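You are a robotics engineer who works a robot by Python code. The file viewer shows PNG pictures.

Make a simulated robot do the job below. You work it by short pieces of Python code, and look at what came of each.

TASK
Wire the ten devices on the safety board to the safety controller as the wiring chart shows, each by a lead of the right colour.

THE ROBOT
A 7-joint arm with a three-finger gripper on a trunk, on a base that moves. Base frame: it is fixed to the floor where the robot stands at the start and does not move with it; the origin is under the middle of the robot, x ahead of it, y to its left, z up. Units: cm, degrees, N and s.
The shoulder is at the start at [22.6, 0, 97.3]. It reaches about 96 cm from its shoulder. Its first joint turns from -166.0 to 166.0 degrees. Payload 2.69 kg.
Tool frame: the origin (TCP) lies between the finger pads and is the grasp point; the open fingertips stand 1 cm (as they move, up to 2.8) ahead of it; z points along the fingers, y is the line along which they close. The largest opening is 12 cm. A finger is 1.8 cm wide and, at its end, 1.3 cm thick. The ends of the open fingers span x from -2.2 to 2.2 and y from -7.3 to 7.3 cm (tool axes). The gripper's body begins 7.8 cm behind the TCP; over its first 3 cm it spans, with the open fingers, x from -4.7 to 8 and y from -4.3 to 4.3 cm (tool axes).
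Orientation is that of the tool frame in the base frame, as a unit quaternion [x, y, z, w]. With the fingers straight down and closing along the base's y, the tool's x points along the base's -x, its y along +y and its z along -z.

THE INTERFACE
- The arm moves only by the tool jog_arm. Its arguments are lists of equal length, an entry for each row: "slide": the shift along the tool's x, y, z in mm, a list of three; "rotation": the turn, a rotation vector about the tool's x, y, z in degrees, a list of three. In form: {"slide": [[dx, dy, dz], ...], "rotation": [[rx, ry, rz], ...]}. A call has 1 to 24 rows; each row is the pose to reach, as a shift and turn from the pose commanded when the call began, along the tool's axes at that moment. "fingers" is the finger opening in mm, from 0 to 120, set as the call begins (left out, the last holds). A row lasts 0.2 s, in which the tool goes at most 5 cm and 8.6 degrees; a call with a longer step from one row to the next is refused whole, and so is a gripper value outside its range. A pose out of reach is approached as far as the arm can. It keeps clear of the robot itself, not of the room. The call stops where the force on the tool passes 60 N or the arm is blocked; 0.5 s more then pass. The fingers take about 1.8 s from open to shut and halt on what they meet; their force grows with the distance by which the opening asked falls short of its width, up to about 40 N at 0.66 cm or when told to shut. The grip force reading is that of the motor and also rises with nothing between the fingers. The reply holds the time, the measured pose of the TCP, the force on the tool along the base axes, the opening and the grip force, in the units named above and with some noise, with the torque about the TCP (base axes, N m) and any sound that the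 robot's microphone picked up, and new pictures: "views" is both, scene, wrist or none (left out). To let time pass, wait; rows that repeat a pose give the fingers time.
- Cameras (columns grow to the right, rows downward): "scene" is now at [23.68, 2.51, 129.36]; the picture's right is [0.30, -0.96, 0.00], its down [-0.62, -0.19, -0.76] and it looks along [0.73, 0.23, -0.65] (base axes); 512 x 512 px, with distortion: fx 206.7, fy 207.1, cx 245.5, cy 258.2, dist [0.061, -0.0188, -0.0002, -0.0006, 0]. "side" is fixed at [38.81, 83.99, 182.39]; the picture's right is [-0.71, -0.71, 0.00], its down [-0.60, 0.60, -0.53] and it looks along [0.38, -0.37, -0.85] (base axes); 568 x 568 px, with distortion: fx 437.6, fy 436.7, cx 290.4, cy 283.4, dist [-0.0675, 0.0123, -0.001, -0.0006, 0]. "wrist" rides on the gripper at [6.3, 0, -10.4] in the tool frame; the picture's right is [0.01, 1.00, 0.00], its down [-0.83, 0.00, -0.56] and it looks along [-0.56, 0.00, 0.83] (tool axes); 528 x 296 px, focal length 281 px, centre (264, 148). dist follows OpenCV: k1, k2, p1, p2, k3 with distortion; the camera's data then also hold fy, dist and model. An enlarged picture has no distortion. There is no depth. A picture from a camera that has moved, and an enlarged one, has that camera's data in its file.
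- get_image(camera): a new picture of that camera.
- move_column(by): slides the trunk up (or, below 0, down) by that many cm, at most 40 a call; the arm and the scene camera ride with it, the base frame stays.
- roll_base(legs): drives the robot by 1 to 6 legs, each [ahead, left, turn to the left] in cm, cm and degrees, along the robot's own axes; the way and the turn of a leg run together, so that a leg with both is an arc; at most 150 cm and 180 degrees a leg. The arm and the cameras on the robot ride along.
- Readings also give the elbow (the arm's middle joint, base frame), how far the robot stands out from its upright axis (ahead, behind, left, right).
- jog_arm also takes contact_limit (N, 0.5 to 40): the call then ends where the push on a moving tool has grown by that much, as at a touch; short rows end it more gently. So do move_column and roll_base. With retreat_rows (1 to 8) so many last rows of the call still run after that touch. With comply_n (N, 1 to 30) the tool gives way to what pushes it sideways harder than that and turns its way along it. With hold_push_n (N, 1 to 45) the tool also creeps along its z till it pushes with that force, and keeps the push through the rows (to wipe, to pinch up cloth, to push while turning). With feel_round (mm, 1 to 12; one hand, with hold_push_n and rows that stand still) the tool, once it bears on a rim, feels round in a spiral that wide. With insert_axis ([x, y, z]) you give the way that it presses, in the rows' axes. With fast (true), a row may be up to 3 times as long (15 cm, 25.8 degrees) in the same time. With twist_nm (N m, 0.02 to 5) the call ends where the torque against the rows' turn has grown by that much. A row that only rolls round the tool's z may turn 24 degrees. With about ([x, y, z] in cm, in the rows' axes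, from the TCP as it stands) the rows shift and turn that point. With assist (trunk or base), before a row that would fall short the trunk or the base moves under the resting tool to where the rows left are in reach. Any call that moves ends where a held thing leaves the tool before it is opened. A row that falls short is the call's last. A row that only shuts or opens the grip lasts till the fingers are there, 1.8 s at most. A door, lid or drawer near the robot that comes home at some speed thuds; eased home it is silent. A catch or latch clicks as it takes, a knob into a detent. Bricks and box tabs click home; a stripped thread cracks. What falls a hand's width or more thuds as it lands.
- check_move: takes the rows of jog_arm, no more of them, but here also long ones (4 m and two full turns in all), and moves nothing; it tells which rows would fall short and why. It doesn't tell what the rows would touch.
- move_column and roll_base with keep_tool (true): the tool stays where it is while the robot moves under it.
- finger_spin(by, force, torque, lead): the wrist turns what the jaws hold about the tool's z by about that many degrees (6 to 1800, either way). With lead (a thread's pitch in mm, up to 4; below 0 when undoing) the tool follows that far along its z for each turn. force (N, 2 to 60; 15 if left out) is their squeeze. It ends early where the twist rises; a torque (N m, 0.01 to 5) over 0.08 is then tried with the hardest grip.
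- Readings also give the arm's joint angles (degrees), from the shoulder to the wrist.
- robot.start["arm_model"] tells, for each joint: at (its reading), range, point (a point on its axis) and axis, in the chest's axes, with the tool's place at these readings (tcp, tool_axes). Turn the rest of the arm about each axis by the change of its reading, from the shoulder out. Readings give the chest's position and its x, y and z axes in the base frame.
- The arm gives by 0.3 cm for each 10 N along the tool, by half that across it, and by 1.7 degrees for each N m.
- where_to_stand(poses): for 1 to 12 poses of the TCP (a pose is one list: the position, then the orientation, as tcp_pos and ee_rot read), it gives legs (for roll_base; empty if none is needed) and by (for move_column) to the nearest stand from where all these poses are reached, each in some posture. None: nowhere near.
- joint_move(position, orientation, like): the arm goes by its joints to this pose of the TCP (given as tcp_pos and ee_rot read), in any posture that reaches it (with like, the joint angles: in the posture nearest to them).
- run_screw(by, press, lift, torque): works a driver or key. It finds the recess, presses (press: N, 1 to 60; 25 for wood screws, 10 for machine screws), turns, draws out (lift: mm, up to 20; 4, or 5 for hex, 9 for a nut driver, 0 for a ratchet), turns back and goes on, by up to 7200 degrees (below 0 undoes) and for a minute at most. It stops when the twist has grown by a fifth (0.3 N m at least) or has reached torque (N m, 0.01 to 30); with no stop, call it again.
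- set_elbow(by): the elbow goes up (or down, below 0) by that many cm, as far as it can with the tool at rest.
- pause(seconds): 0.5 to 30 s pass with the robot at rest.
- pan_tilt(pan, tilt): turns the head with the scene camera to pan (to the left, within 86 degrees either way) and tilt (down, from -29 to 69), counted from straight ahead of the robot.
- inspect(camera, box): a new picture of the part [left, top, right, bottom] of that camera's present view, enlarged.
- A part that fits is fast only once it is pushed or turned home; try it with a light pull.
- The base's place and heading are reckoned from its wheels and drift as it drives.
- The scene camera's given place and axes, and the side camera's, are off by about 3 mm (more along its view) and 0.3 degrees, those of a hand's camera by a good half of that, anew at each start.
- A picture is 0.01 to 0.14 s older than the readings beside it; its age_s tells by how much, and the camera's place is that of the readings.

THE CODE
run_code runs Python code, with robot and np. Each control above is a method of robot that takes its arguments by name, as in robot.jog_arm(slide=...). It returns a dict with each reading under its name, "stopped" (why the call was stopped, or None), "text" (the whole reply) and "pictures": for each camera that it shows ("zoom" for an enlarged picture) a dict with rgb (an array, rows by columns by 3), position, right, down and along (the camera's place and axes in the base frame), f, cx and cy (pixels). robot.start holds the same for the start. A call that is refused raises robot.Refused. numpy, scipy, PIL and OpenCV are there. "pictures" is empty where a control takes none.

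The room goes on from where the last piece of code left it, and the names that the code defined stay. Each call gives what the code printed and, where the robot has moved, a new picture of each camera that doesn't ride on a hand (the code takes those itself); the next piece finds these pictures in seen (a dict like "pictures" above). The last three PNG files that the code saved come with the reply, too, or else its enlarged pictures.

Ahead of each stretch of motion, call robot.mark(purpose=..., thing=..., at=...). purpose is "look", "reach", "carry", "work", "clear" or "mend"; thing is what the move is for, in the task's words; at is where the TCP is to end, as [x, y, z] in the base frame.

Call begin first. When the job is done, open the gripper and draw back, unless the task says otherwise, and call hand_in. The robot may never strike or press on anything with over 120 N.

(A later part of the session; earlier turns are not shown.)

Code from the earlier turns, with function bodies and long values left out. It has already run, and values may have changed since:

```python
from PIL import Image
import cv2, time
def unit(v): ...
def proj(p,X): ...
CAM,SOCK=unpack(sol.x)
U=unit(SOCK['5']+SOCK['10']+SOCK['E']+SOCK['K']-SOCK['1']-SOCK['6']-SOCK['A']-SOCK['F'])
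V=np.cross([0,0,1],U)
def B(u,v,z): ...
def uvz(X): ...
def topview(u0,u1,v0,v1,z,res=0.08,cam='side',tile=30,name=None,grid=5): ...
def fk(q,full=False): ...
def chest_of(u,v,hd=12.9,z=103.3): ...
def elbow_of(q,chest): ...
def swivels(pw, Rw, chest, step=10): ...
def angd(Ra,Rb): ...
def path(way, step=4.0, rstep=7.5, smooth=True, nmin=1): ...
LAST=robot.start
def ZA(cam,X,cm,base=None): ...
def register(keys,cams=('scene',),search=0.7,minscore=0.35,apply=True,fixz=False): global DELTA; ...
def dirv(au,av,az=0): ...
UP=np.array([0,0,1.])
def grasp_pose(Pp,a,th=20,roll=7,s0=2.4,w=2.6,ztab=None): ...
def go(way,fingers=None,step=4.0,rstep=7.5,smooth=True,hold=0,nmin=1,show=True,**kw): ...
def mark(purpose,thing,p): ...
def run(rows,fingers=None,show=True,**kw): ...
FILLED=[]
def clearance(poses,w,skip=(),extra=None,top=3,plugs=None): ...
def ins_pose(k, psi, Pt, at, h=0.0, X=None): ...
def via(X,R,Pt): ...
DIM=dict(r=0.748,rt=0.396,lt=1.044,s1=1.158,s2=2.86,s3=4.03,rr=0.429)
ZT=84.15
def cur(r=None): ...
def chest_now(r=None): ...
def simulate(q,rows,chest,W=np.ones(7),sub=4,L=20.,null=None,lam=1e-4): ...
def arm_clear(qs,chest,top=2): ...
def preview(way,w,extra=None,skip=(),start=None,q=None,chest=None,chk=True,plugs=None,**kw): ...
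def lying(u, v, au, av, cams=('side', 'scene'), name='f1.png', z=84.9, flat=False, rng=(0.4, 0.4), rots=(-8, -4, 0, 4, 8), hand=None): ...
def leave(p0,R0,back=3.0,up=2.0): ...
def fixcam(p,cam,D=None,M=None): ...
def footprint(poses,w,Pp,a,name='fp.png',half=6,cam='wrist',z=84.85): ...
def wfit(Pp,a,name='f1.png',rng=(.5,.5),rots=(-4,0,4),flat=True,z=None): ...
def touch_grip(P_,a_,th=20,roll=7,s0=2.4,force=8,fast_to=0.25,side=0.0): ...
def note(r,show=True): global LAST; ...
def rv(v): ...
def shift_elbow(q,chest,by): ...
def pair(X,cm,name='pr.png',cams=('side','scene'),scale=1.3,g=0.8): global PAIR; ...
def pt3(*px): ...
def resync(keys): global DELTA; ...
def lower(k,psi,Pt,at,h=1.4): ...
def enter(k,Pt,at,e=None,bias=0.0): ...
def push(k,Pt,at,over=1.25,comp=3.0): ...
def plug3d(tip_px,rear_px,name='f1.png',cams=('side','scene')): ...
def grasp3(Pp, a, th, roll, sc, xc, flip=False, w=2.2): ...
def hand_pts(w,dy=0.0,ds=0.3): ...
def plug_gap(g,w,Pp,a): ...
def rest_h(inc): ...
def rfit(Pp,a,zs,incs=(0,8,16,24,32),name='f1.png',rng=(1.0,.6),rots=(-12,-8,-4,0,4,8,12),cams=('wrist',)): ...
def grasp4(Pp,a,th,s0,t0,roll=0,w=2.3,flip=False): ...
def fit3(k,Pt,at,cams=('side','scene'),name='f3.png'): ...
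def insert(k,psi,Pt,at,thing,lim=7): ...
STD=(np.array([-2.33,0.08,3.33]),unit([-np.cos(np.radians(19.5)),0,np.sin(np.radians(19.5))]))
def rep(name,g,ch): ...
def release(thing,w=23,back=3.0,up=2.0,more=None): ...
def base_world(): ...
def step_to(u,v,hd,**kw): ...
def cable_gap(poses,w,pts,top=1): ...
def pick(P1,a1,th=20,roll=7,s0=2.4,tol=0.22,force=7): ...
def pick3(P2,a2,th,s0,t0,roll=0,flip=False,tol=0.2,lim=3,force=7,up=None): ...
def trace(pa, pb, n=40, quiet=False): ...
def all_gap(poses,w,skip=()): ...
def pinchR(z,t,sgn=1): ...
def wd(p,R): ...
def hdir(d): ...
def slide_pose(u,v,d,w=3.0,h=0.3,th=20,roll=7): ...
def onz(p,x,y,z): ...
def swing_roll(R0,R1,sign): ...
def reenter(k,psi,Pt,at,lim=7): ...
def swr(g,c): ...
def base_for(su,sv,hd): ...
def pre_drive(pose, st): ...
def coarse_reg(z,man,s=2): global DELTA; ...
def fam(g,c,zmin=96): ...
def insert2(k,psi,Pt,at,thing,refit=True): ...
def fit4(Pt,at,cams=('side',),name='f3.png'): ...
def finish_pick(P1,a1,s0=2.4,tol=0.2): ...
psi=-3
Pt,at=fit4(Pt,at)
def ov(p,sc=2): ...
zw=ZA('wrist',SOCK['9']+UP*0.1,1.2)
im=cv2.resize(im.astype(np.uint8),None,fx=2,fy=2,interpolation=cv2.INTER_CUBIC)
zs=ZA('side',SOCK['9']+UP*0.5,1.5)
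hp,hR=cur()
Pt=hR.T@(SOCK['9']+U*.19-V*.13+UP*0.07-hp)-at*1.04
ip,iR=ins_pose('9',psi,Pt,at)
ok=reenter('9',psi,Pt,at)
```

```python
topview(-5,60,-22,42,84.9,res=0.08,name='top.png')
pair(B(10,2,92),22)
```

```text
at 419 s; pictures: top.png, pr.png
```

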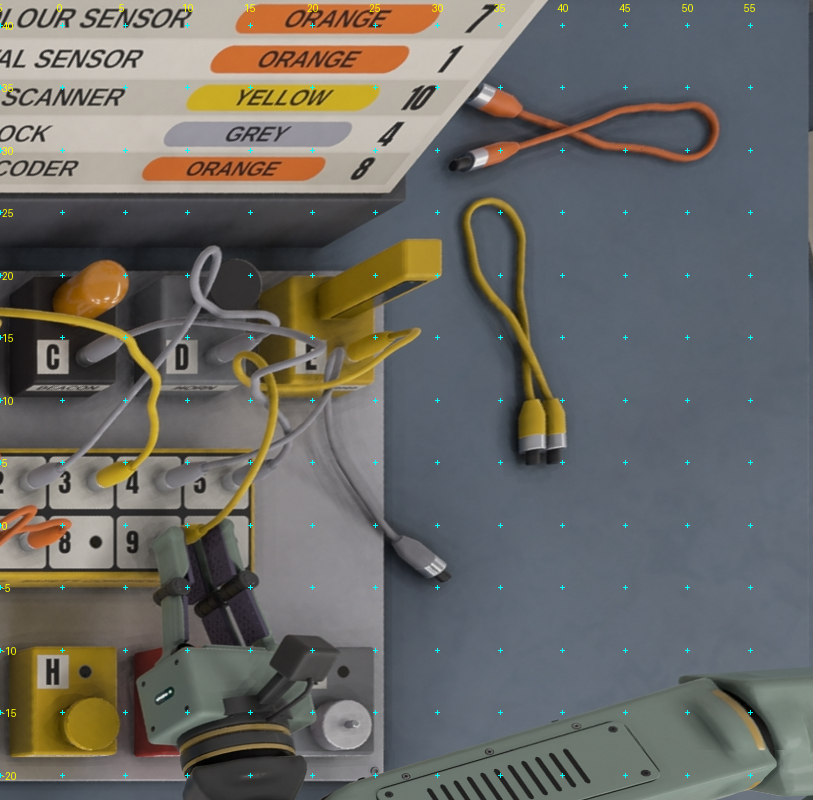

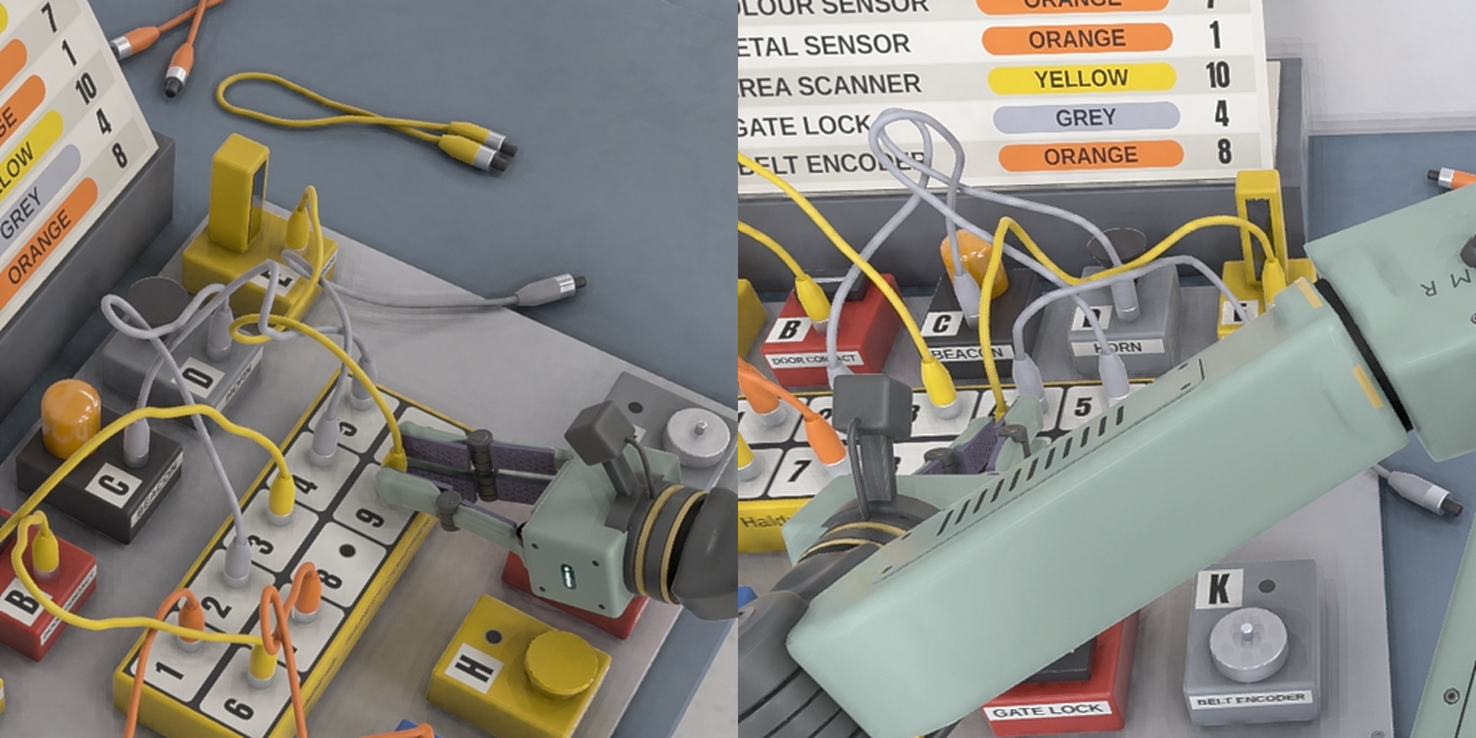

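```python
Po,ao=lying(32.4,29.1,-0.955,-0.3,cams=('side',),rng=(.8,.6))
print(uvz(Po),ao@np.c_[U,V,UP])
gO=grasp_pose(Po,ao,20,7,2.4,2.4,ZT); print(uvz(gO[0]),uvz(gO[0]-gO[1][:,2]*23.55))
print(STD)
for su,sv,hd in [(40,-35,24),(35,-36,24),(30,-37,24),(45,-37,24),(40,-38,24),(35,-38,24),(40,-35,13),(35,-36,13),(30,-36,13)]:
    st=base_for(su,sv,hd); c=chest_of(*st,101.3)
    print((su,sv,hd),np.round(st,1),'O2',swr(gO,c),'K',[(p,swr(ins_pose('K',p,*STD),c)) for p in (90,100,110,120)])
for p in (80,90,100,110,120): print(p,clearance([ins_pose('K',p,*STD)],2.3,skip=('devK',)))
```

```text
plug [32.18 29.04 84.9 ] dir [-0.96 -0.28 -0.  ] [(96, 0.011)]
[32.18 29.04 84.9 ] [-0.96 -0.28 -0.  ]
[35.29 30.27 87.33] [ 42.25  35.13 109.3 ]
(array([-2.33,  0.08,  3.33]), array([-0.94,  0.  ,  0.33]))
(40, -35, 24) [ 44.4 -57.3  24. ] O2 40..130 K [(90, '-'), (100, '60..100'), (110, '60..100'), (120, '60..100')]
(35, -36, 24) [ 39.4 -58.3  24. ] O2 40..130 K [(90, '-'), (100, '60..100'), (110, '60..100'), (120, '60..100')]
(30, -37, 24) [ 34.4 -59.3  24. ] O2 - K [(90, '60..100'), (100, '60..100'), (110, '60..100'), (120, '50..100')]
(45, -37, 24) [ 49.4 -59.3  24. ] O2 - K [(90, '-'), (100, '60..100'), (110, '60..100'), (120, '50..100')]
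(40, -38, 24) [ 44.4 -60.3  24. ] O2 - K [(90, '-'), (100, '60..100'), (110, '60..100'), (120, '50..100')]
(35, -38, 24) [ 39.4 -60.3  24. ] O2 - K [(90, '60..100'), (100, '60..100'), (110, '60..100'), (120, '50..100')]
(40, -35, 13) [ 40.  -57.7  13. ] O2 40..130 K [(90, '-'), (100, '60..100'), (110, '60..100'), (120, '60..100')]
(35, -36, 13) [ 35.  -58.7  13. ] O2 40..130 K [(90, '-'), (100, '60..100'), (110, '60..100'), (120, '60..100')]
(30, -36, 13) [ 30.  -58.7  13. ] O2 - K [(90, '60..100'), (100, '60..100'), (110, '60..100'), (120, '50..100')]
80 [('fK', 0.29), ('pinK', 1.37), ('board', 3.75)]
90 [('fK', 0.29), ('pinK', 1.42), ('board', 3.75)]
100 [('fK', 0.3), ('pinK', 1.62), ('board', 3.75)]
110 [('fK', 0.54), ('pinK', 1.93), ('board', 3.75)]
120 [('fK', 0.93), ('pinK', 2.29), ('board', 3.75)]
at 419 s; pictures: f1.png
```

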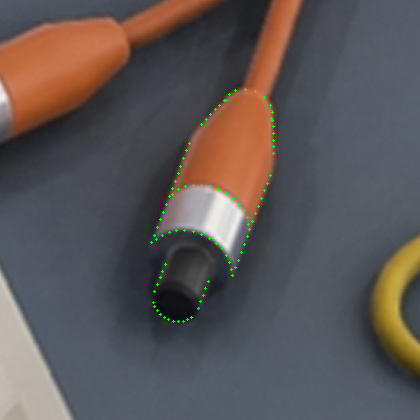

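```python
st=base_for(36,-34.5,24.2); print(st)
c1=chest_of(*st,101.3)
print(fam(gO,c1)); print(fam(ins_pose('K',115,*STD),c1))
p0,R0=cur()
f=swing_roll(R0,gO[1],0)
hov=(gO[0]+UP*3.2,gO[1])
mid=(B(39,20,104),f(1,1)); pre=pre_drive(mid,st); print(uvz(pre[0]))
hd=unit(R0[:,2]*[1,1,0])
way=[(p0-hd*1.0+UP*0.8,R0),(p0-hd*2.2+UP*3.0,f(.06,0)),(B(8,-8,100),f(.35,.1)),(B(16,-4,104),f(.75,.55)),pre]
qe=preview(way,2.3,skip=('plug9',))
rows=path([(p0,R0)]+way)
print(clearance(rows[:4],2.3))
qs=simulate(LAST['joint angles'],rows,chest_now(),sub=2)
print(qs[::4].round(0))
preview([(B(37,28,96),gO[1]),hov],2.3,start=mid,q=qs[-1],chest=c1)
```

```text
(np.float64(40.44658319855748), np.float64(-56.76023130738552), 24.2)
[(40, [29, 111, 38, -22, 92, 81]), (50, [32, 108, 38, -31, 93, 84]), (60, [34, 106, 38, -40, 95, 87]), (70, [35, 103, 38, -49, 98, 89]), (80, [35, 99, 38, -58, 100, 91]), (90, [36, 96, 38, -68, 103, 92]), (100, [35, 93, 38, -77, 106, 93]), (110, [34, 90, 38, -86, 109, 94]), (120, [33, 87, 38, -96, 113, 94])]
[(60, [85, 116, 137, 5, 53, -112]), (70, [87, 107, 137, -6, 53, -101]), (80, [89, 98, 137, -16, 55, -89]), (90, [90, 89, 137, -25, 58, -79])]
swing 84 roll 84
[ 26.19   4.79 103.97]
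 hand [('ctrl', 2.8), ('fH', 4.32), ('fJ', 4.89)] arm [('fH', 13.1), ('chart', 13.2)] 
 q end [ 54. 105. -73.  63. -60. 114. 109.] elbow [ 44. -22. 112.] lowest [ 48. -24. 107.] q1max 59.0 q4max 144.0 q6 95.0 114.0 maxstep 10.0 miss 0.01
17 every row is in reach
[('plug9', 1.33), ('ctrl', 2.8), ('fH', 4.32)]
[[  43.  109.  -90.  144. -138.  103.  115.]
 [  57.  102.  -62.  135. -102.   95.   99.]
 [  59.   98.  -56.  117.  -82.  101.  102.]
 [  59.   97.  -58.   96.  -71.  108.  108.]
 [  54.  105.  -73.   63.  -60.  114.  109.]]
 hand [('table', 3.22), ('card', 9.34), ('board', 10.52)] arm [('card', 5.5), ('table', 11.7)] 
 q end [ 34.  97. -82.  35. -72. 107.  92.] elbow [ 47.  -0. 106.] lowest [ 47.  -0. 106.] q1max 49.0 q4max 56.0 q6 107.0 114.0 maxstep 7.0 miss 0.00
at 419 s; pictures: scene, side
```

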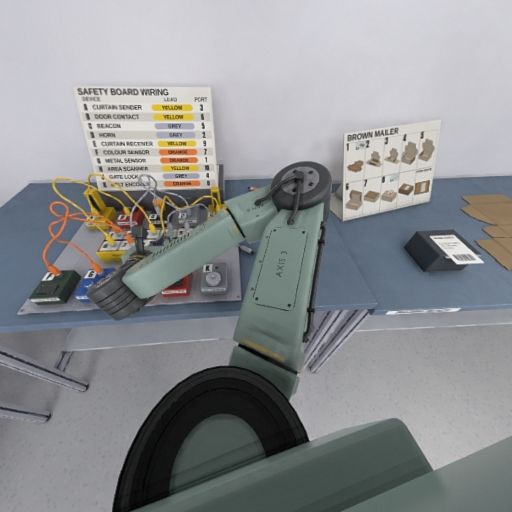

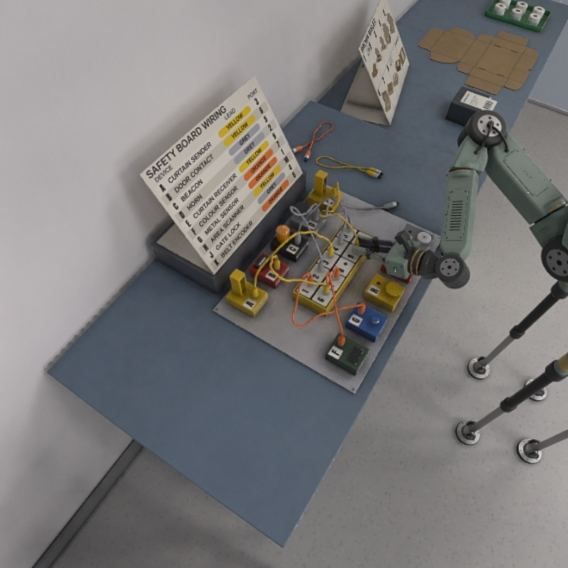

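```python
mid=(B(39.5,18,100),f(1,1)); pre=pre_drive(mid,st)
way=[(p0-hd*1.0+UP*0.8,R0),(p0-hd*2.2+UP*3.0,f(.06,0)),(B(8,-8,99.5),f(.35,.1)),(B(16.5,-5,102),f(.75,.55)),pre]
preview(way,2.3,skip=('plug9',),chk=False)
_=release('yellow lead in port 9',23)
mark('clear','yellow lead in port 9',way[1][0])
rows=path([cur()]+way)
run(rows[:2],show=False)
mark('reach','orange lead for device K',mid[0])
run(rows[2:])
r=step_to(*st)
print(uvz(cur()[0]))
register(['8','10','H','J','K'],search=1.2,fixz=True,apply=False)
```

```text
hand [('ctrl', 2.79), ('fH', 4.31), ('fJ', 4.88)] arm [('fH', 13.1), ('fJ', 13.8)] 
 q end [ 57.  96. -66.  74. -67. 115. 114.] elbow [ 47. -23. 107.] lowest [ 49. -25. 106.] q1max 62.0 q4max 144.0 q6 95.0 115.0 maxstep 10.0 miss 0.01
t 424.1 stop  | tcp [26.66  2.68 99.88] Fuv [ 0.13 -0.75  0.4 ] grip 2.29 0.0  
   q [ 60. 106. -80.  74. -55. 106. 108.] elb [ 47. -24. 112.] []
leg [ 12.4 -15.2   0.2]
t 426.2 stop  | tcp [38.13 17.28 99.72] Fuv [-0.34  0.29  0.3 ] grip 2.29 0.0  
   q [ 60. 106. -79.  74. -55. 106. 108.] elb [ 58. -10. 112.] []
   base [ 40.03 -57.62] 24.7
[37.97 17.48 99.83]
scene 8 [-0.37  0.15  0.  ] 0.84
scene 10 [-0.36  0.17  0.  ] 0.94
scene H [-0.36  0.16  0.  ] 0.72
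scene J [-0.35  0.15  0.  ] 0.65
scene K [-0.36  0.15  0.  ] 0.65
DELTA [ 0.74 -1.06  0.07 -0.63] rms 0.14 5
at 426 s; pictures: scene, side, reg.png
```

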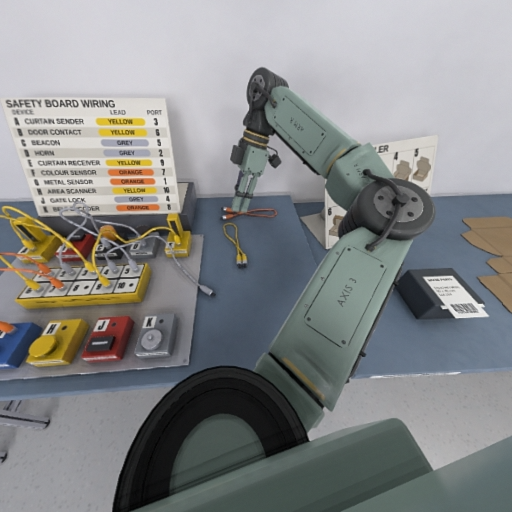

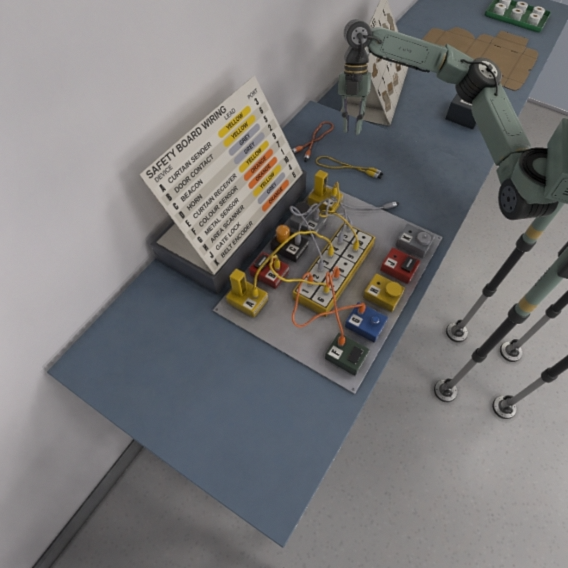

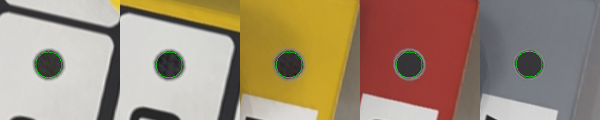

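```python
register(['8','10','H','J','K'],search=0.8,fixz=True)
Po,ao=lying(32.2,29.0,-0.96,-0.28,rng=(.5,.5))
gO=grasp_pose(Po,ao,20,7,2.4,2.3,ZT); hov=(gO[0]+UP*3.2,gO[1])
c=chest_now(); print(uvz(c[0]+c[1]@[9.9,0,0]), swr(gO,c), [(p,swr(ins_pose('K',p,*STD),c)) for p in (90,100,110,120)])
preview([(B(36.5,28,95),gO[1]),hov,gO],2.3)
pair(B(38,20,85),22)
```

```text
scene 8 [-0.37  0.15  0.  ] 0.84
scene 10 [-0.36  0.17  0.  ] 0.94
scene H [-0.36  0.16  0.  ] 0.72
scene J [-0.35  0.15  0.  ] 0.65
scene K [-0.36  0.15  0.  ] 0.65
DELTA [ 0.74 -1.06  0.07 -0.62] rms 0.14 5
plug [32.14 29.04 84.92] dir [-0.96 -0.28 -0.01] [(96, 0.013), (84, 0.012)]
[ 35.28 -34.97 101.35] 40..120 [(90, '-'), (100, '60..100'), (110, '60..100'), (120, '60..100')]
 hand [('table', 0.01), ('board', 9.63), ('card', 10.05)] arm [('card', 5.7), ('table', 11.6)] 
 q end [ 35.  97. -90.  35. -66. 103.  90.] elbow [ 46.  -1. 106.] lowest [ 46.  -1. 106.] q1max 54.0 q4max 64.0 q6 103.0 108.0 maxstep 10.0 miss 0.00
6 every row is in reach
at 426 s; pictures: scene, side, reg.png, f1.png, pr.png
```

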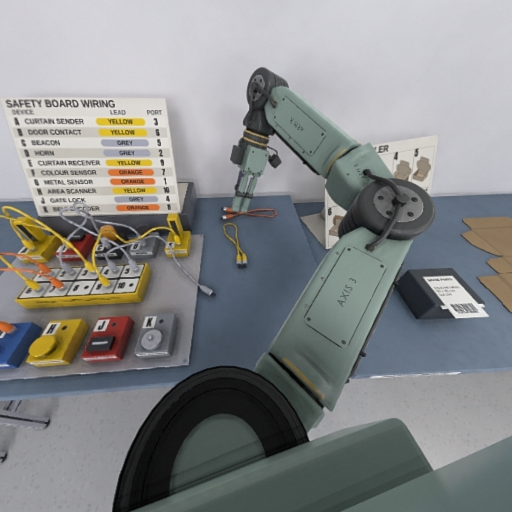

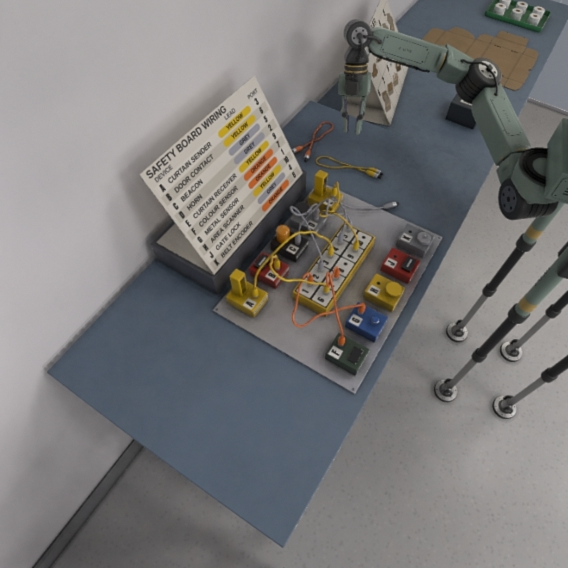

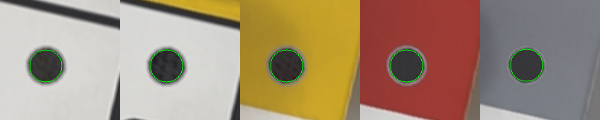

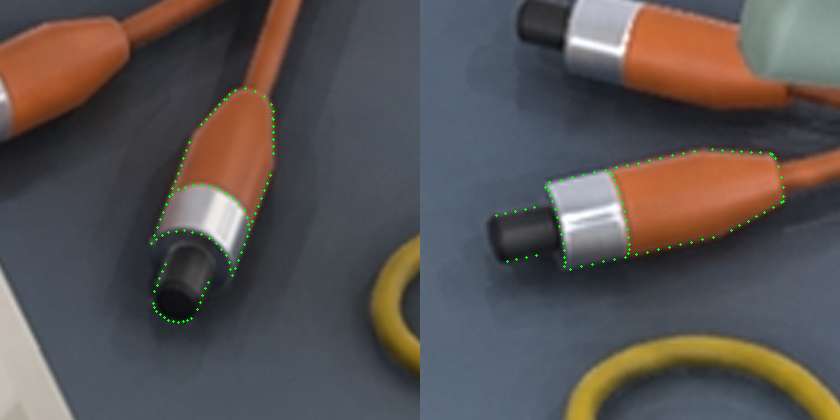

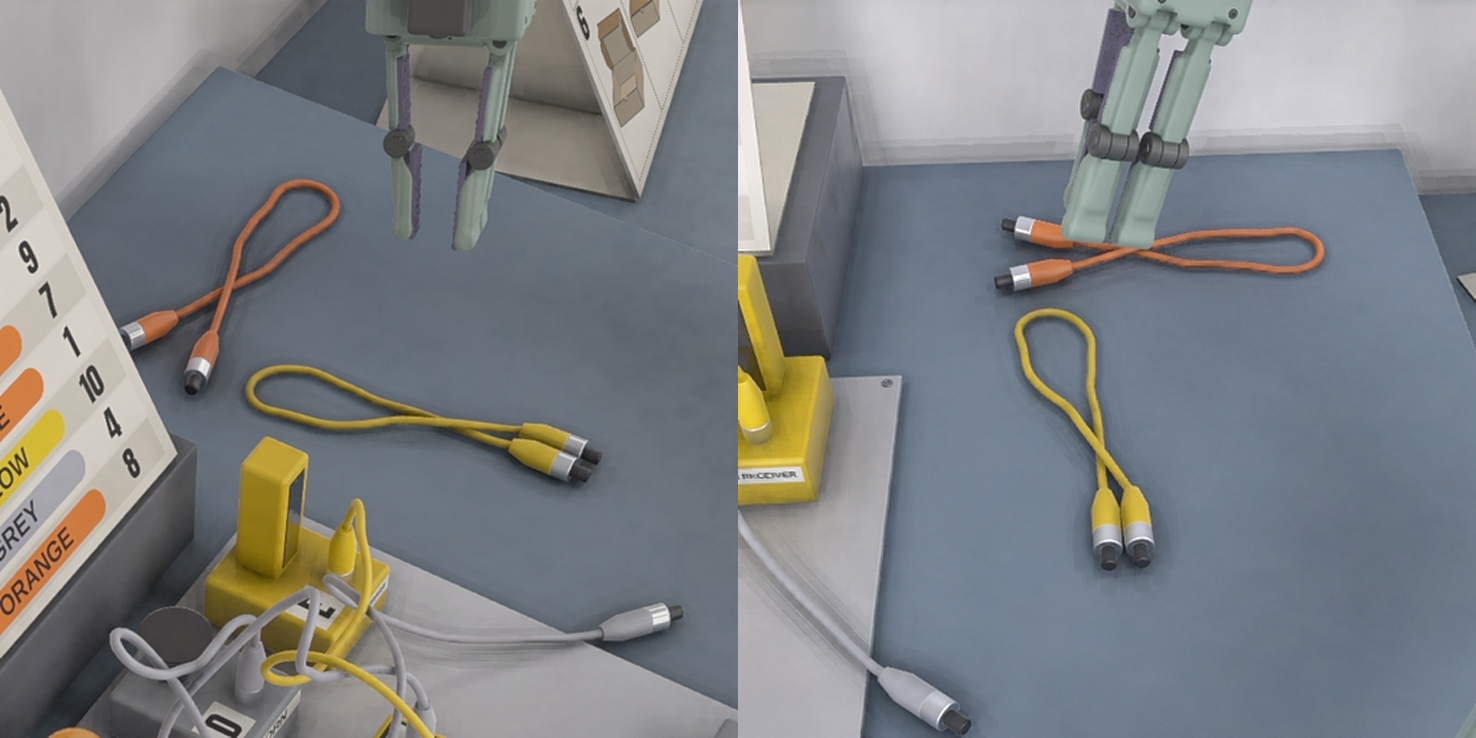

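```python
mark('reach','orange lead for device K',gO[0])
go([(B(36.3,28.3,94.5),gO[1]),hov],hold=1)
P1,a1=wfit(Po,ao,z=84.9)
print((P1-Po)@np.c_[U,V,UP])
footprint([grasp_pose(P1,a1,20,7,2.4,2.3,ZT)],2.3,P1,a1)
```

```text
t 427.6 stop  | tcp [35.28 30.14 90.38] Fuv [-0.64  0.77  0.2 ] grip 2.29 0.1  
   q [ 34.  99. -90.  32. -65. 106.  89.] elb [ 45.  -1. 107.] []
   err [-0.02 -0.12  0.08] 0.31
plug [32.05 29.49 84.9 ] dir [-0.96 -0.28  0.01] [(88, 0.006)]
[-0.09  0.45 -0.02]
at 428 s; pictures: scene, side, f1.png, fp.png
```

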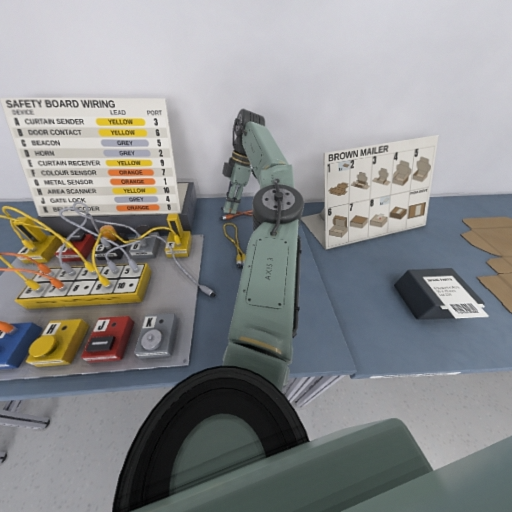

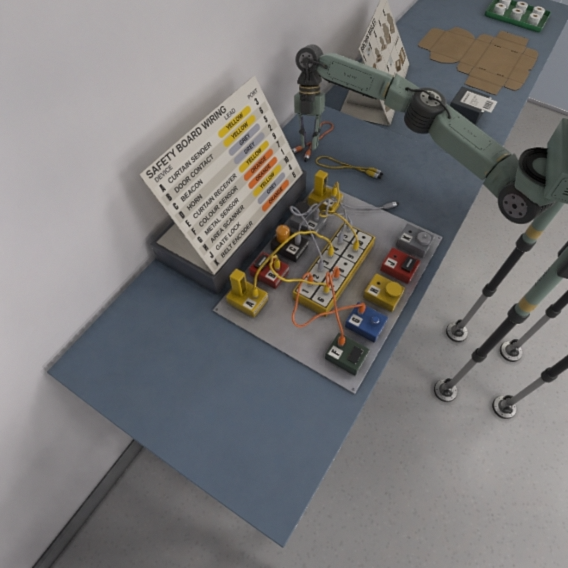

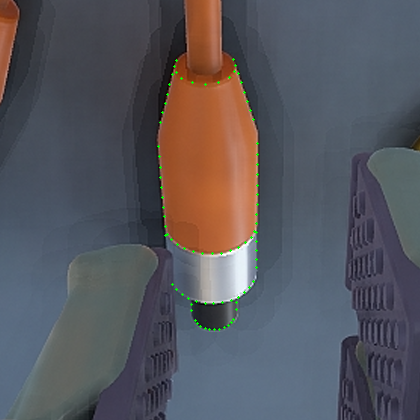

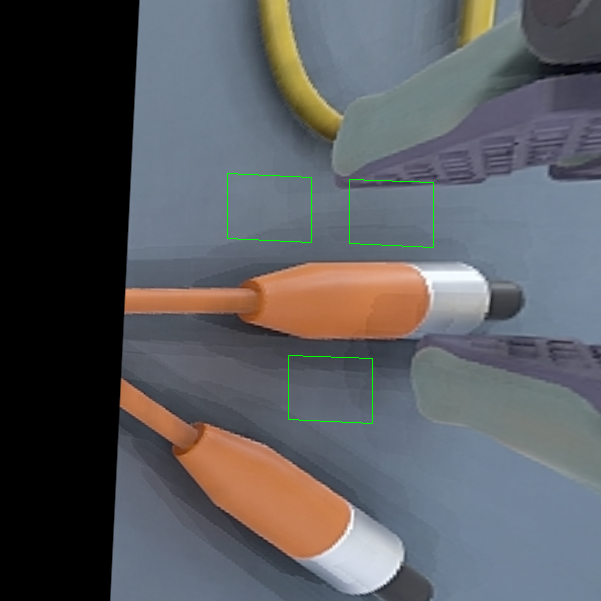

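```python
Pt,at=pick(P1,a1,20)
```

```text
touch: True at [ 0.14  0.23 -0.02] F [0.1, -0.5, 0.2]
plug [31.99 29.35 84.94] dir [-0.96 -0.28  0.  ] [(89, 0.006)]
in hand: shoulder [-2.28 -0.1   3.33] theta 19.6 yaw 0.1 s0 2.36 t0 0.18
t 431.9 stop  | tcp [35.36 30.45 87.33] Fuv [-0.45 -1.02  0.3 ] grip 1.48 25.0  
   q [ 34.  97. -90.  34. -66. 103.  89.] elb [ 46.  -0. 106.] []
in hand: shoulder [-2.28  0.09  3.34] theta 19.4 yaw 0.3 s0 2.38 t0 0.09
   n 90 med 0.009
at 432 s; pictures: scene, side, ih.png
```

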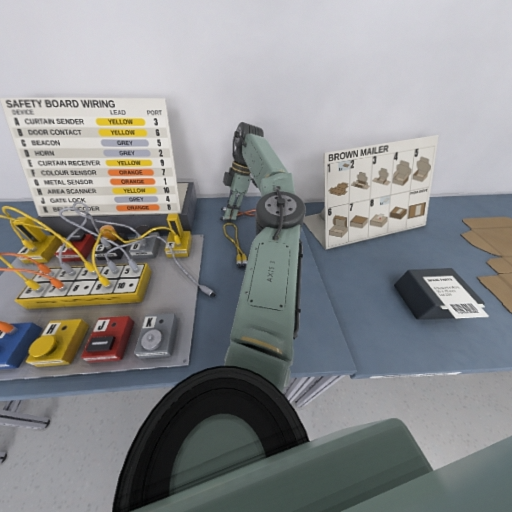

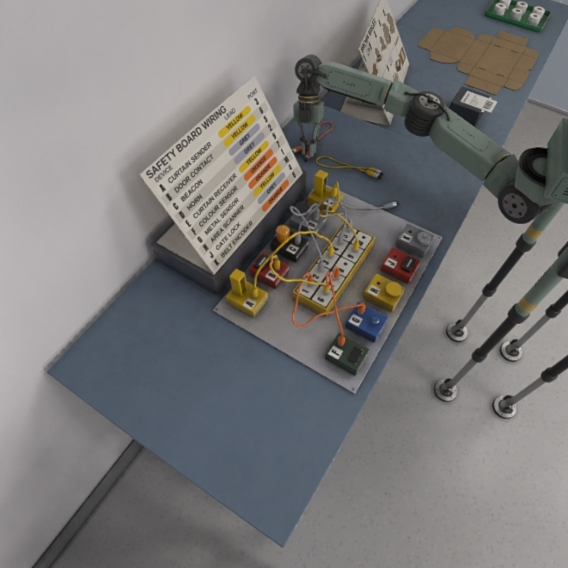

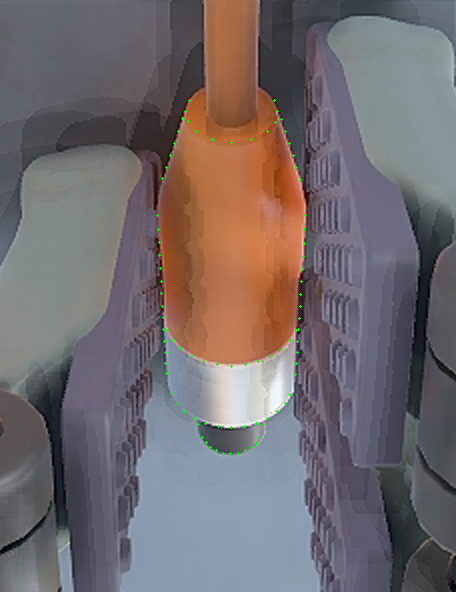

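```python
psi=108
ip,iR=ins_pose('K',psi,Pt,at); p0,R0=cur(); f=swing_roll(R0,iR,0)
way=[(p0+UP*3+U*0.3,R0),via(B(41,27,97),f(0,0),Pt),via(B(51,17,103),f(.0,.0),Pt),via(B(53,1,104),f(.15,.15),Pt),via(B(42,-11,102),f(.5,.5),Pt),via(B(27,-12.5,97),f(.92,.92),Pt),(ip+UP*3.3,iR)]
preview(way,1.5,skip=('table',))
rows=path([(p0,R0)]+way); print(len(rows))
qs=simulate(LAST['joint angles'],rows,chest_now(),sub=2); print(qs[::6].round(0)); print(qs[-1].round(0))
preview([(ip,iR)],2.3,start=way[-1],q=qs[-1],skip=('devK',))
```

```text
swing 51 roll 174
 hand [('card', -3.87), ('devK', 3.57), ('fK', 3.64)] arm [('table', -0.4), ('card', 3.9)] 
 q end [  71.  123. -141.  146.   55.   55.  169.] elbow [ 61. -17. 119.] lowest [ 45.  -0. 108.] q1max 123.0 q4max 146.0 q6 55.0 115.0 maxstep 35.0 miss 6.95
24 would fall short: row 4, 7, 8, 9, 10, 11, 12, 13, 14, 15, 16, 17, 18, 19, 20, 21, 22, 23, 24 (row 4: joint 3, 6 at its end (1 is at the shoulder); short by 3.7 cm and 0.0 degrees; another posture of the arm reaches the last pose; with assist the robot looks for a place from which the rows are in reach)
34
[[  33.  100.  -90.   29.  -66.  107.   88.]
 [  51.  119. -114.   37.  -37.  113.   75.]
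 [  99.  123.  -85.   87.  -30.  107.  112.]
 [ 118.  123.  -77.  111.  -15.  100.  159.]
 [ 122.  123.  -91.  124.    0.   89.  169.]
 [  98.  123. -126.  142.   31.   65.  169.]]
[  71.  123. -141.  146.   55.   55.  169.]
 hand [('fK', 0.47), ('pinK', 1.87), ('board', 3.68)] arm [('table', -1.1), ('board', 11.9)] 
 q end [  69.  123. -144.  146.   55.   52.  169.] elbow [ 61. -16. 119.] lowest [ 61. -16. 119.] q1max 69.0 q4max 146.0 q6 52.0 52.0 maxstep 0 miss 6.10
at 432 s; pictures: scene, side
```

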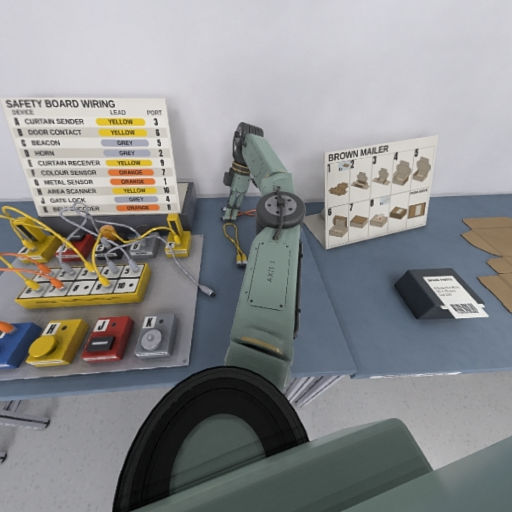

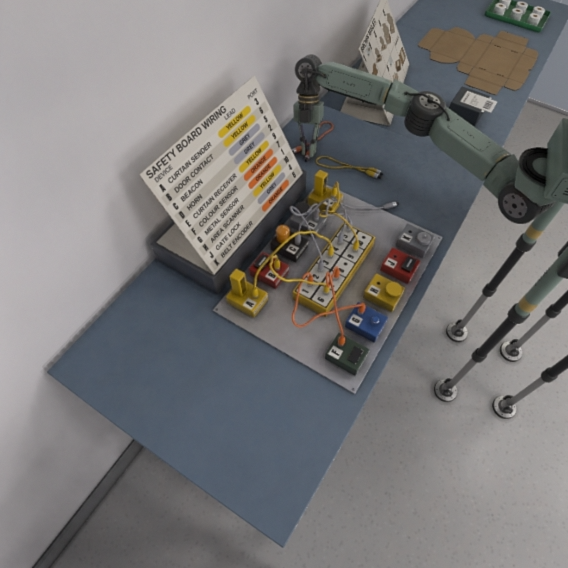

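```python
def Rab(al,be,at):
    b=np.radians(be); A=hdir(al)*np.cos(b)-UP*np.sin(b); E=-UP*np.cos(b)-hdir(al)*np.sin(b); e2=unit(np.array([0,0,1.])-at*at[2])
    return np.c_[A,E,np.cross(A,E)]@np.c_[at,e2,np.cross(at,e2)].T
print(angd(Rab(196,0,at),R0),angd(Rab(378,90,at),iR))
def W(u,v,z,al,be): return via(B(u,v,z),Rab(al,be,at),Pt)
way=[(p0+UP*2.5+U*0.3-V*0.4,R0),W(38,26.5,93.5,218,18),W(47,16,99,255,35),W(50,3,102,290,40),W(42,-9.5,101,330,55),W(27,-12.5,96.5,368,82),(ip+UP*3.3,iR)]
preview(way,1.5,skip=('table',))
rows=path([(p0,R0)]+way); print(len(rows))
qs=simulate(LAST['joint angles'],rows,chest_now(),sub=2); print(qs[::4].round(0)); print(qs[-1].round(0))
preview([(ip,iR)],2.3,start=way[-1],q=qs[-1],skip=('devK',))
```

```text
6.905192074124232 6.7655841090772156e-15
 hand [('devK', 3.57), ('fK', 3.64), ('pinK', 3.69)] arm [('table', -6.0), ('card', 8.1)] 
 q end [ 83.  43. -63. 140. -55.  87. -34.] elbow [ 59. -24.  76.] lowest [ 59. -24.  76.] q1max 106.0 q4max 141.0 q6 87.0 105.0 maxstep 8.0 miss 0.00
24 would fall short: row 23, 24 (row 23: joint 4 at its end (1 is at the shoulder); short by 3.7 cm and 325.0 degrees; another posture of the arm reaches the last pose; with assist the robot looks for a place from which the rows are in reach)
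29
[[ 36. 100. -90.  37. -66. 105.  90.]
 [ 49. 109. -88.  61. -73. 100.  76.]
 [ 72. 113. -77.  90. -76.  94.  56.]
 [ 93. 107. -61. 109. -72.  94.  29.]
 [104.  93. -46. 124. -61.  97.   7.]
 [104.  79. -37. 134. -48.  97.  -8.]
 [ 96.  63. -43. 140. -43.  91. -19.]
 [ 83.  43. -63. 140. -55.  87. -34.]]
[ 83.  43. -63. 140. -55.  87. -34.]
 hand [('fK', 0.47), ('pinK', 1.87), ('board', 3.68)] arm [('table', -6.0), ('board', 14.5)] 
 q end [ 88.  38. -69. 140. -60.  91. -38.] elbow [ 57. -26.  74.] lowest [ 57. -26.  74.] q1max 88.0 q4max 140.0 q6 91.0 91.0 maxstep 0 miss 0.00
at 432 s; pictures: scene, side
```

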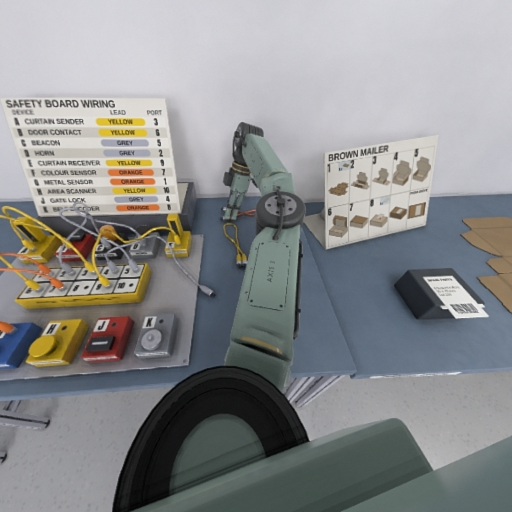

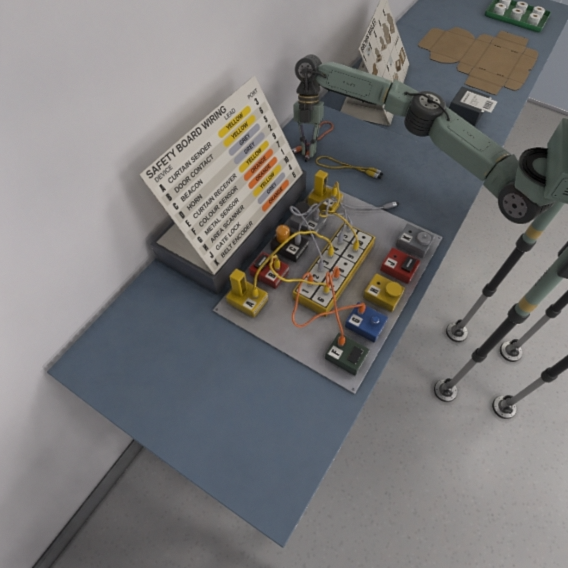

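```python
rng_=np.random.default_rng(1); c=chest_now(); q0=LAST['joint angles']
import time
def ev(par):
    way=[(p0+UP*2.5+U*0.3-V*0.4,R0)]+[W(*x) for x in par]+[(ip+UP*3.3,iR)]
    rows=path([(p0,R0)]+way); qs=simulate(q0,rows,c,sub=2); el=np.array([uvz(elbow_of(x,c)) for x in qs])
    p,R=fk(qs[-1]); miss=np.linalg.norm(c[0]+c[1]@p-rows[-1][0])
    return way,len(rows),el[-1].round(0),el[:,2].min().round(0),qs[:,0].max().round(0),qs[:,3].max().round(0),qs[:,5].max().round(0),round(miss,2),qs[-1].round(0)
cands=[[(38,26.5,93.5,218,18),(46,20,98,260,55),(48,10,100,310,80),(42,0,100,350,88),(28,-10,97,375,90)],
[(38,26.5,92,225,25),(46,20,95,275,60),(48,10,96,325,85),(42,-2,97,360,90),(28,-10,96,378,90)],
[(38,26.5,92,230,15),(45,20,95,300,35),(47,10,97,350,70),(42,-2,97,372,88),(28,-10,96,378,90)],
[(38,26.5,92,240,10),(44,21,95,320,25),(46,11,97,365,60),(42,-1,97,378,88),(28,-10,96,378,90)],
[(38,26.5,92,215,30),(46,21,95,250,75),(49,10,96,290,90),(44,-2,97,335,90),(28,-10,96,372,90)]]
for par in cands:
    t=time.time(); print(ev(par)[1:])
```

```text
(32, array([ 64., -25.,  81.]), np.float64(81.0), np.float64(108.0), np.float64(140.0), np.float64(105.0), np.float64(0.0), array([ 90.,  55., -72., 140., -50.,  77., -42.]))
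(33, array([ 65., -26.,  83.]), np.float64(83.0), np.float64(106.0), np.float64(140.0), np.float64(105.0), np.float64(0.0), array([ 91.,  58., -74., 140., -48.,  74., -45.]))
(34, array([ 63., -25.,  80.]), np.float64(80.0), np.float64(93.0), np.float64(140.0), np.float64(106.0), np.float64(0.0), array([ 88.,  52., -70., 140., -51.,  79., -40.]))
(36, array([ 64., -25.,  81.]), np.float64(81.0), np.float64(93.0), np.float64(140.0), np.float64(108.0), np.float64(0.0), array([ 89.,  54., -72., 140., -50.,  77., -42.]))
(33, array([ 65., -27., 121.]), np.float64(108.0), np.float64(134.0), np.float64(140.0), np.float64(104.0), np.float64(0.19), array([  93.,  124., -102.,  140., -163.,  -53.,   62.]))
at 432 s; pictures: none, as the robot has not moved
```

```python
sw=[(s,q) for s,q in swivels(p0,R0,c) if q[5]>0 and s>=0]
print([(s,uvz(elbow_of(q,c)).round(0).tolist(),q.round(0).tolist()) for s,q in sw][:6], uvz(elbow_of(LAST['joint angles'],c)))
c0=[(38,26.5,93.5,218,18),(47,16,99,255,35),(50,3,102,290,40),(42,-9.5,101,330,55),(27,-12.5,96.5,368,82)]
for s,q in sw[:3]:
    q0=q
    for par in [c0]+cands[:3]:
        print(s,ev(par)[1:])
q0=LAST['joint angles']
```

```text
[(40, [43.0, -1.0, 111.0], [29.0, 109.0, -137.0, 34.0, -22.0, 94.0, 80.0]), (50, [44.0, -1.0, 110.0], [31.0, 107.0, -127.0, 34.0, -31.0, 95.0, 83.0]), (60, [45.0, -1.0, 109.0], [32.0, 105.0, -117.0, 34.0, -41.0, 97.0, 85.0]), (70, [45.0, -1.0, 108.0], [34.0, 102.0, -107.0, 34.0, -50.0, 99.0, 87.0]), (80, [46.0, -1.0, 107.0], [34.0, 99.0, -98.0, 34.0, -59.0, 101.0, 89.0]), (90, [46.0, -0.0, 105.0], [34.0, 96.0, -88.0, 34.0, -69.0, 104.0, 90.0])] [ 45.74  -0.5  105.64]
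40 (29, array([ 63., -25.,  81.]), np.float64(81.0), np.float64(114.0), np.float64(141.0), np.float64(95.0), np.float64(0.0), array([ 89.,  53., -71., 140., -50.,  78., -41.]))
40 (32, array([ 66., -26.,  85.]), np.float64(85.0), np.float64(111.0), np.float64(140.0), np.float64(95.0), np.float64(0.0), array([ 92.,  61., -75., 140., -46.,  72., -47.]))
40 (33, array([ 68., -26.,  87.]), np.float64(87.0), np.float64(109.0), np.float64(140.0), np.float64(95.0), np.float64(0.0), array([ 93.,  66., -78., 140., -43.,  69., -50.]))
40 (34, array([ 69., -27.,  92.]), np.float64(92.0), np.float64(102.0), np.float64(140.0), np.float64(95.0), np.float64(0.0), array([ 95.,  74., -81., 140., -37.,  64., -57.]))
50 (29, array([ 63., -25.,  81.]), np.float64(81.0), np.float64(114.0), np.float64(141.0), np.float64(96.0), np.float64(0.0), array([ 89.,  53., -71., 140., -50.,  78., -41.]))
50 (32, array([ 66., -26.,  85.]), np.float64(85.0), np.float64(111.0), np.float64(140.0), np.float64(96.0), np.float64(0.0), array([ 92.,  61., -75., 140., -46.,  72., -46.]))
50 (33, array([ 68., -26.,  87.]), np.float64(87.0), np.float64(109.0), np.float64(140.0), np.float64(96.0), np.float64(0.0), array([ 93.,  66., -78., 140., -43.,  69., -50.]))
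50 (34, array([ 69., -27.,  92.]), np.float64(92.0), np.float64(102.0), np.float64(140.0), np.float64(97.0), np.float64(0.0), array([ 95.,  74., -81., 140., -37.,  64., -57.]))
60 (29, array([ 63., -25.,  81.]), np.float64(81.0), np.float64(114.0), np.float64(141.0), np.float64(98.0), np.float64(0.0), array([ 89.,  53., -71., 140., -51.,  78., -41.]))
60 (32, array([ 66., -26.,  85.]), np.float64(85.0), np.float64(111.0), np.float64(140.0), np.float64(98.0), np.float64(0.0), array([ 92.,  61., -75., 140., -46.,  72., -47.]))
60 (33, array([ 67., -26.,  87.]), np.float64(87.0), np.float64(109.0), np.float64(140.0), np.float64(98.0), np.float64(0.0), array([ 93.,  66., -78., 140., -43.,  69., -50.]))
60 (34, array([ 69., -27.,  92.]), np.float64(92.0), np.float64(102.0), np.float64(140.0), np.float64(99.0), np.float64(0.0), array([ 95.,  74., -81., 140., -37.,  64., -57.]))
at 432 s; pictures: none, as the robot has not moved
```

```python
Py,ay=B(39.5,6.5,84.9),-V
gY=grasp_pose(Py,ay,20,7,2.4,2.3,ZT)
gG=grasp_pose(B(29,-3,84.9),dirv(.75,-.66),20,7,2.4,2.3,ZT)
for su,sv,hd in [(28,-52,24),(28,-55,24),(24,-55,24),(20,-55,24),(20,-58,24),(24,-60,24),(16,-58,24),(32,-58,24)]:
    st=base_for(su,sv,hd); c=chest_of(*st,101.3)
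    print((su,sv),'K',[swr(ins_pose('K',p,*STD),c) for p in (80,95,110)],'8',[swr(ins_pose('8',p,*STD),c) for p in (0,10)],'10',[swr(ins_pose('10',p,*STD),c) for p in (75,90)],'H',[swr(ins_pose('H',p,*STD),c) for p in (15,25,35)],'J',[swr(ins_pose('J',p,*STD),c) for p in (10,25,35)],'Y',swr(gY,c),'G',swr(gG,c))
```

```text
(28, -52) K ['50..100', '50..100', '50..100'] 8 ['60..90', '60..90'] 10 ['50..100', '50..100'] H ['60..90', '-', '-'] J ['-', '-', '-'] Y 40..80 G 50..80
(28, -55) K ['50..100', '50..100', '40..100'] 8 ['50..90', '60..90'] 10 ['50..100', '40..110'] H ['60..90', '60..80', '-'] J ['-', '-', '-'] Y - G 50..80
(24, -55) K ['50..100', '50..100', '40..110'] 8 ['60..90', '60..90'] 10 ['50..100', '40..110'] H ['-', '-', '-'] J ['-', '-', '-'] Y - G 50..80
(20, -55) K ['50..100', '50..100', '40..110'] 8 ['60..90', '60..90'] 10 ['50..100', '40..110'] H ['-', '-', '-'] J ['-', '-', '-'] Y - G 50..80
(20, -58) K ['50..100', '40..110', '30..110'] 8 ['60..90', '60..90'] 10 ['50..100', '40..110'] H ['-', '-', '-'] J ['-', '-', '-'] Y - G 50..90
(24, -60) K ['50..100', '40..110', '30..110'] 8 ['50..90', '50..90'] 10 ['50..110', '30..110'] H ['60..90', '60..90', '80..100'] J ['-', '-', '80..100'] Y - G 40..90
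(16, -58) K ['50..100', '40..110', '30..110'] 8 ['60..90', '60..90'] 10 ['50..110', '30..110'] H ['-', '-', '-'] J ['-', '-', '-'] Y - G 50..90
(32, -58) K ['50..100', '50..100', '40..110'] 8 ['50..90', '50..90'] 10 ['50..100', '40..110'] H ['60..90', '60..90', '70..100'] J ['60..90', '-', '-'] Y - G 40..80
at 432 s; pictures: none, as the robot has not moved
```

```python
for k in ('H','J'):
    print(k,[(p,clearance([ins_pose(k,p,*STD)],2.3,skip=('dev'+k,),top=1,plugs=FILLED+['K','8','10','H'] if k=='J' else FILLED+['K','8','10'])[0]) for p in (-25,-15,0,10,15,20,25,35)])
for sv in (-51,-53,-55):
  for su in (30,34,38,42):
    st=base_for(su,sv,24); c=chest_of(*st,102.5)
    print((su,sv),'K',[swr(ins_pose('K',p,*STD),c) for p in (80,100)],'8',[swr(ins_pose('8',p,*STD),c) for p in (5,)],'10',[swr(ins_pose('10',p,*STD),c) for p in (85,)],'H',[swr(ins_pose('H',p,*STD),c) for p in (15,25,35)],'J',[swr(ins_pose('J',p,*STD),c) for p in (0,10,20)],'Y',swr(gY,c))
```

```text
H [(-25, ('fH', -0.85)), (-15, ('fH', -0.74)), (0, ('fH', -0.28)), (10, ('fH', 0.19)), (15, ('fH', 0.17)), (20, ('fH', 0.1)), (25, ('fH', 0.07)), (35, ('fH', -0.04))]
J [(-25, ('fJ', -0.11)), (-15, ('fJ', -0.0)), (0, ('fJ', 0.1)), (10, ('fJ', 0.23)), (15, ('fJ', 0.42)), (20, ('fJ', 0.68)), (25, ('fJ', 0.95)), (35, ('fJ', 0.98))]
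(30, -51) K ['50..100', '50..100'] 8 ['50..90'] 10 ['50..100'] H ['60..90', '-', '-'] J ['-', '-', '-'] Y 30..80
(34, -51) K ['50..100', '50..100'] 8 ['50..90'] 10 ['50..100'] H ['60..90', '60..80', '60..70'] J ['60..60', '-', '-'] Y 30..80
(38, -51) K ['50..100', '50..100'] 8 ['50..90'] 10 ['50..100'] H ['50..90', '60..80', '60..80'] J ['60..60', '60..70', '-'] Y 30..80
(42, -51) K ['50..100', '50..100'] 8 ['50..90'] 10 ['50..100'] H ['50..90', '50..80', '50..80'] J ['50..60', '60..70', '60..80'] Y 30..80
(30, -53) K ['50..100', '50..100'] 8 ['50..90'] 10 ['50..110'] H ['60..80', '60..80', '-'] J ['-', '-', '-'] Y 40..80
(34, -53) K ['50..100', '50..100'] 8 ['50..90'] 10 ['50..110'] H ['60..90', '60..80', '60..70'] J ['60..60', '-', '-'] Y 40..80
(38, -53) K ['50..100', '50..100'] 8 ['50..90'] 10 ['50..110'] H ['50..90', '50..80', '60..80'] J ['60..60', '60..90', '-'] Y 40..80
(42, -53) K ['50..100', '50..100'] 8 ['50..90'] 10 ['50..110'] H ['50..90', '50..80', '50..80'] J ['50..60', '60..80', '60..80'] Y 40..80
(30, -55) K ['50..100', '50..100'] 8 ['50..90'] 10 ['50..110'] H ['60..80', '60..80', '-'] J ['60..70', '-', '-'] Y -
(34, -55) K ['50..100', '50..100'] 8 ['50..90'] 10 ['50..110'] H ['50..90', '60..80', '60..60'] J ['60..70', '60..80', '-'] Y -
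(38, -55) K ['50..100', '50..100'] 8 ['50..90'] 10 ['50..110'] H ['50..90', '50..80', '50..80'] J ['50..70', '60..90', '60..80'] Y -
(42, -55) K ['50..100', '50..100'] 8 ['50..90'] 10 ['50..110'] H ['50..90', '50..80', '50..80'] J ['50..70', '50..90', '60..80'] Y -
at 432 s; pictures: none, as the robot has not moved
```

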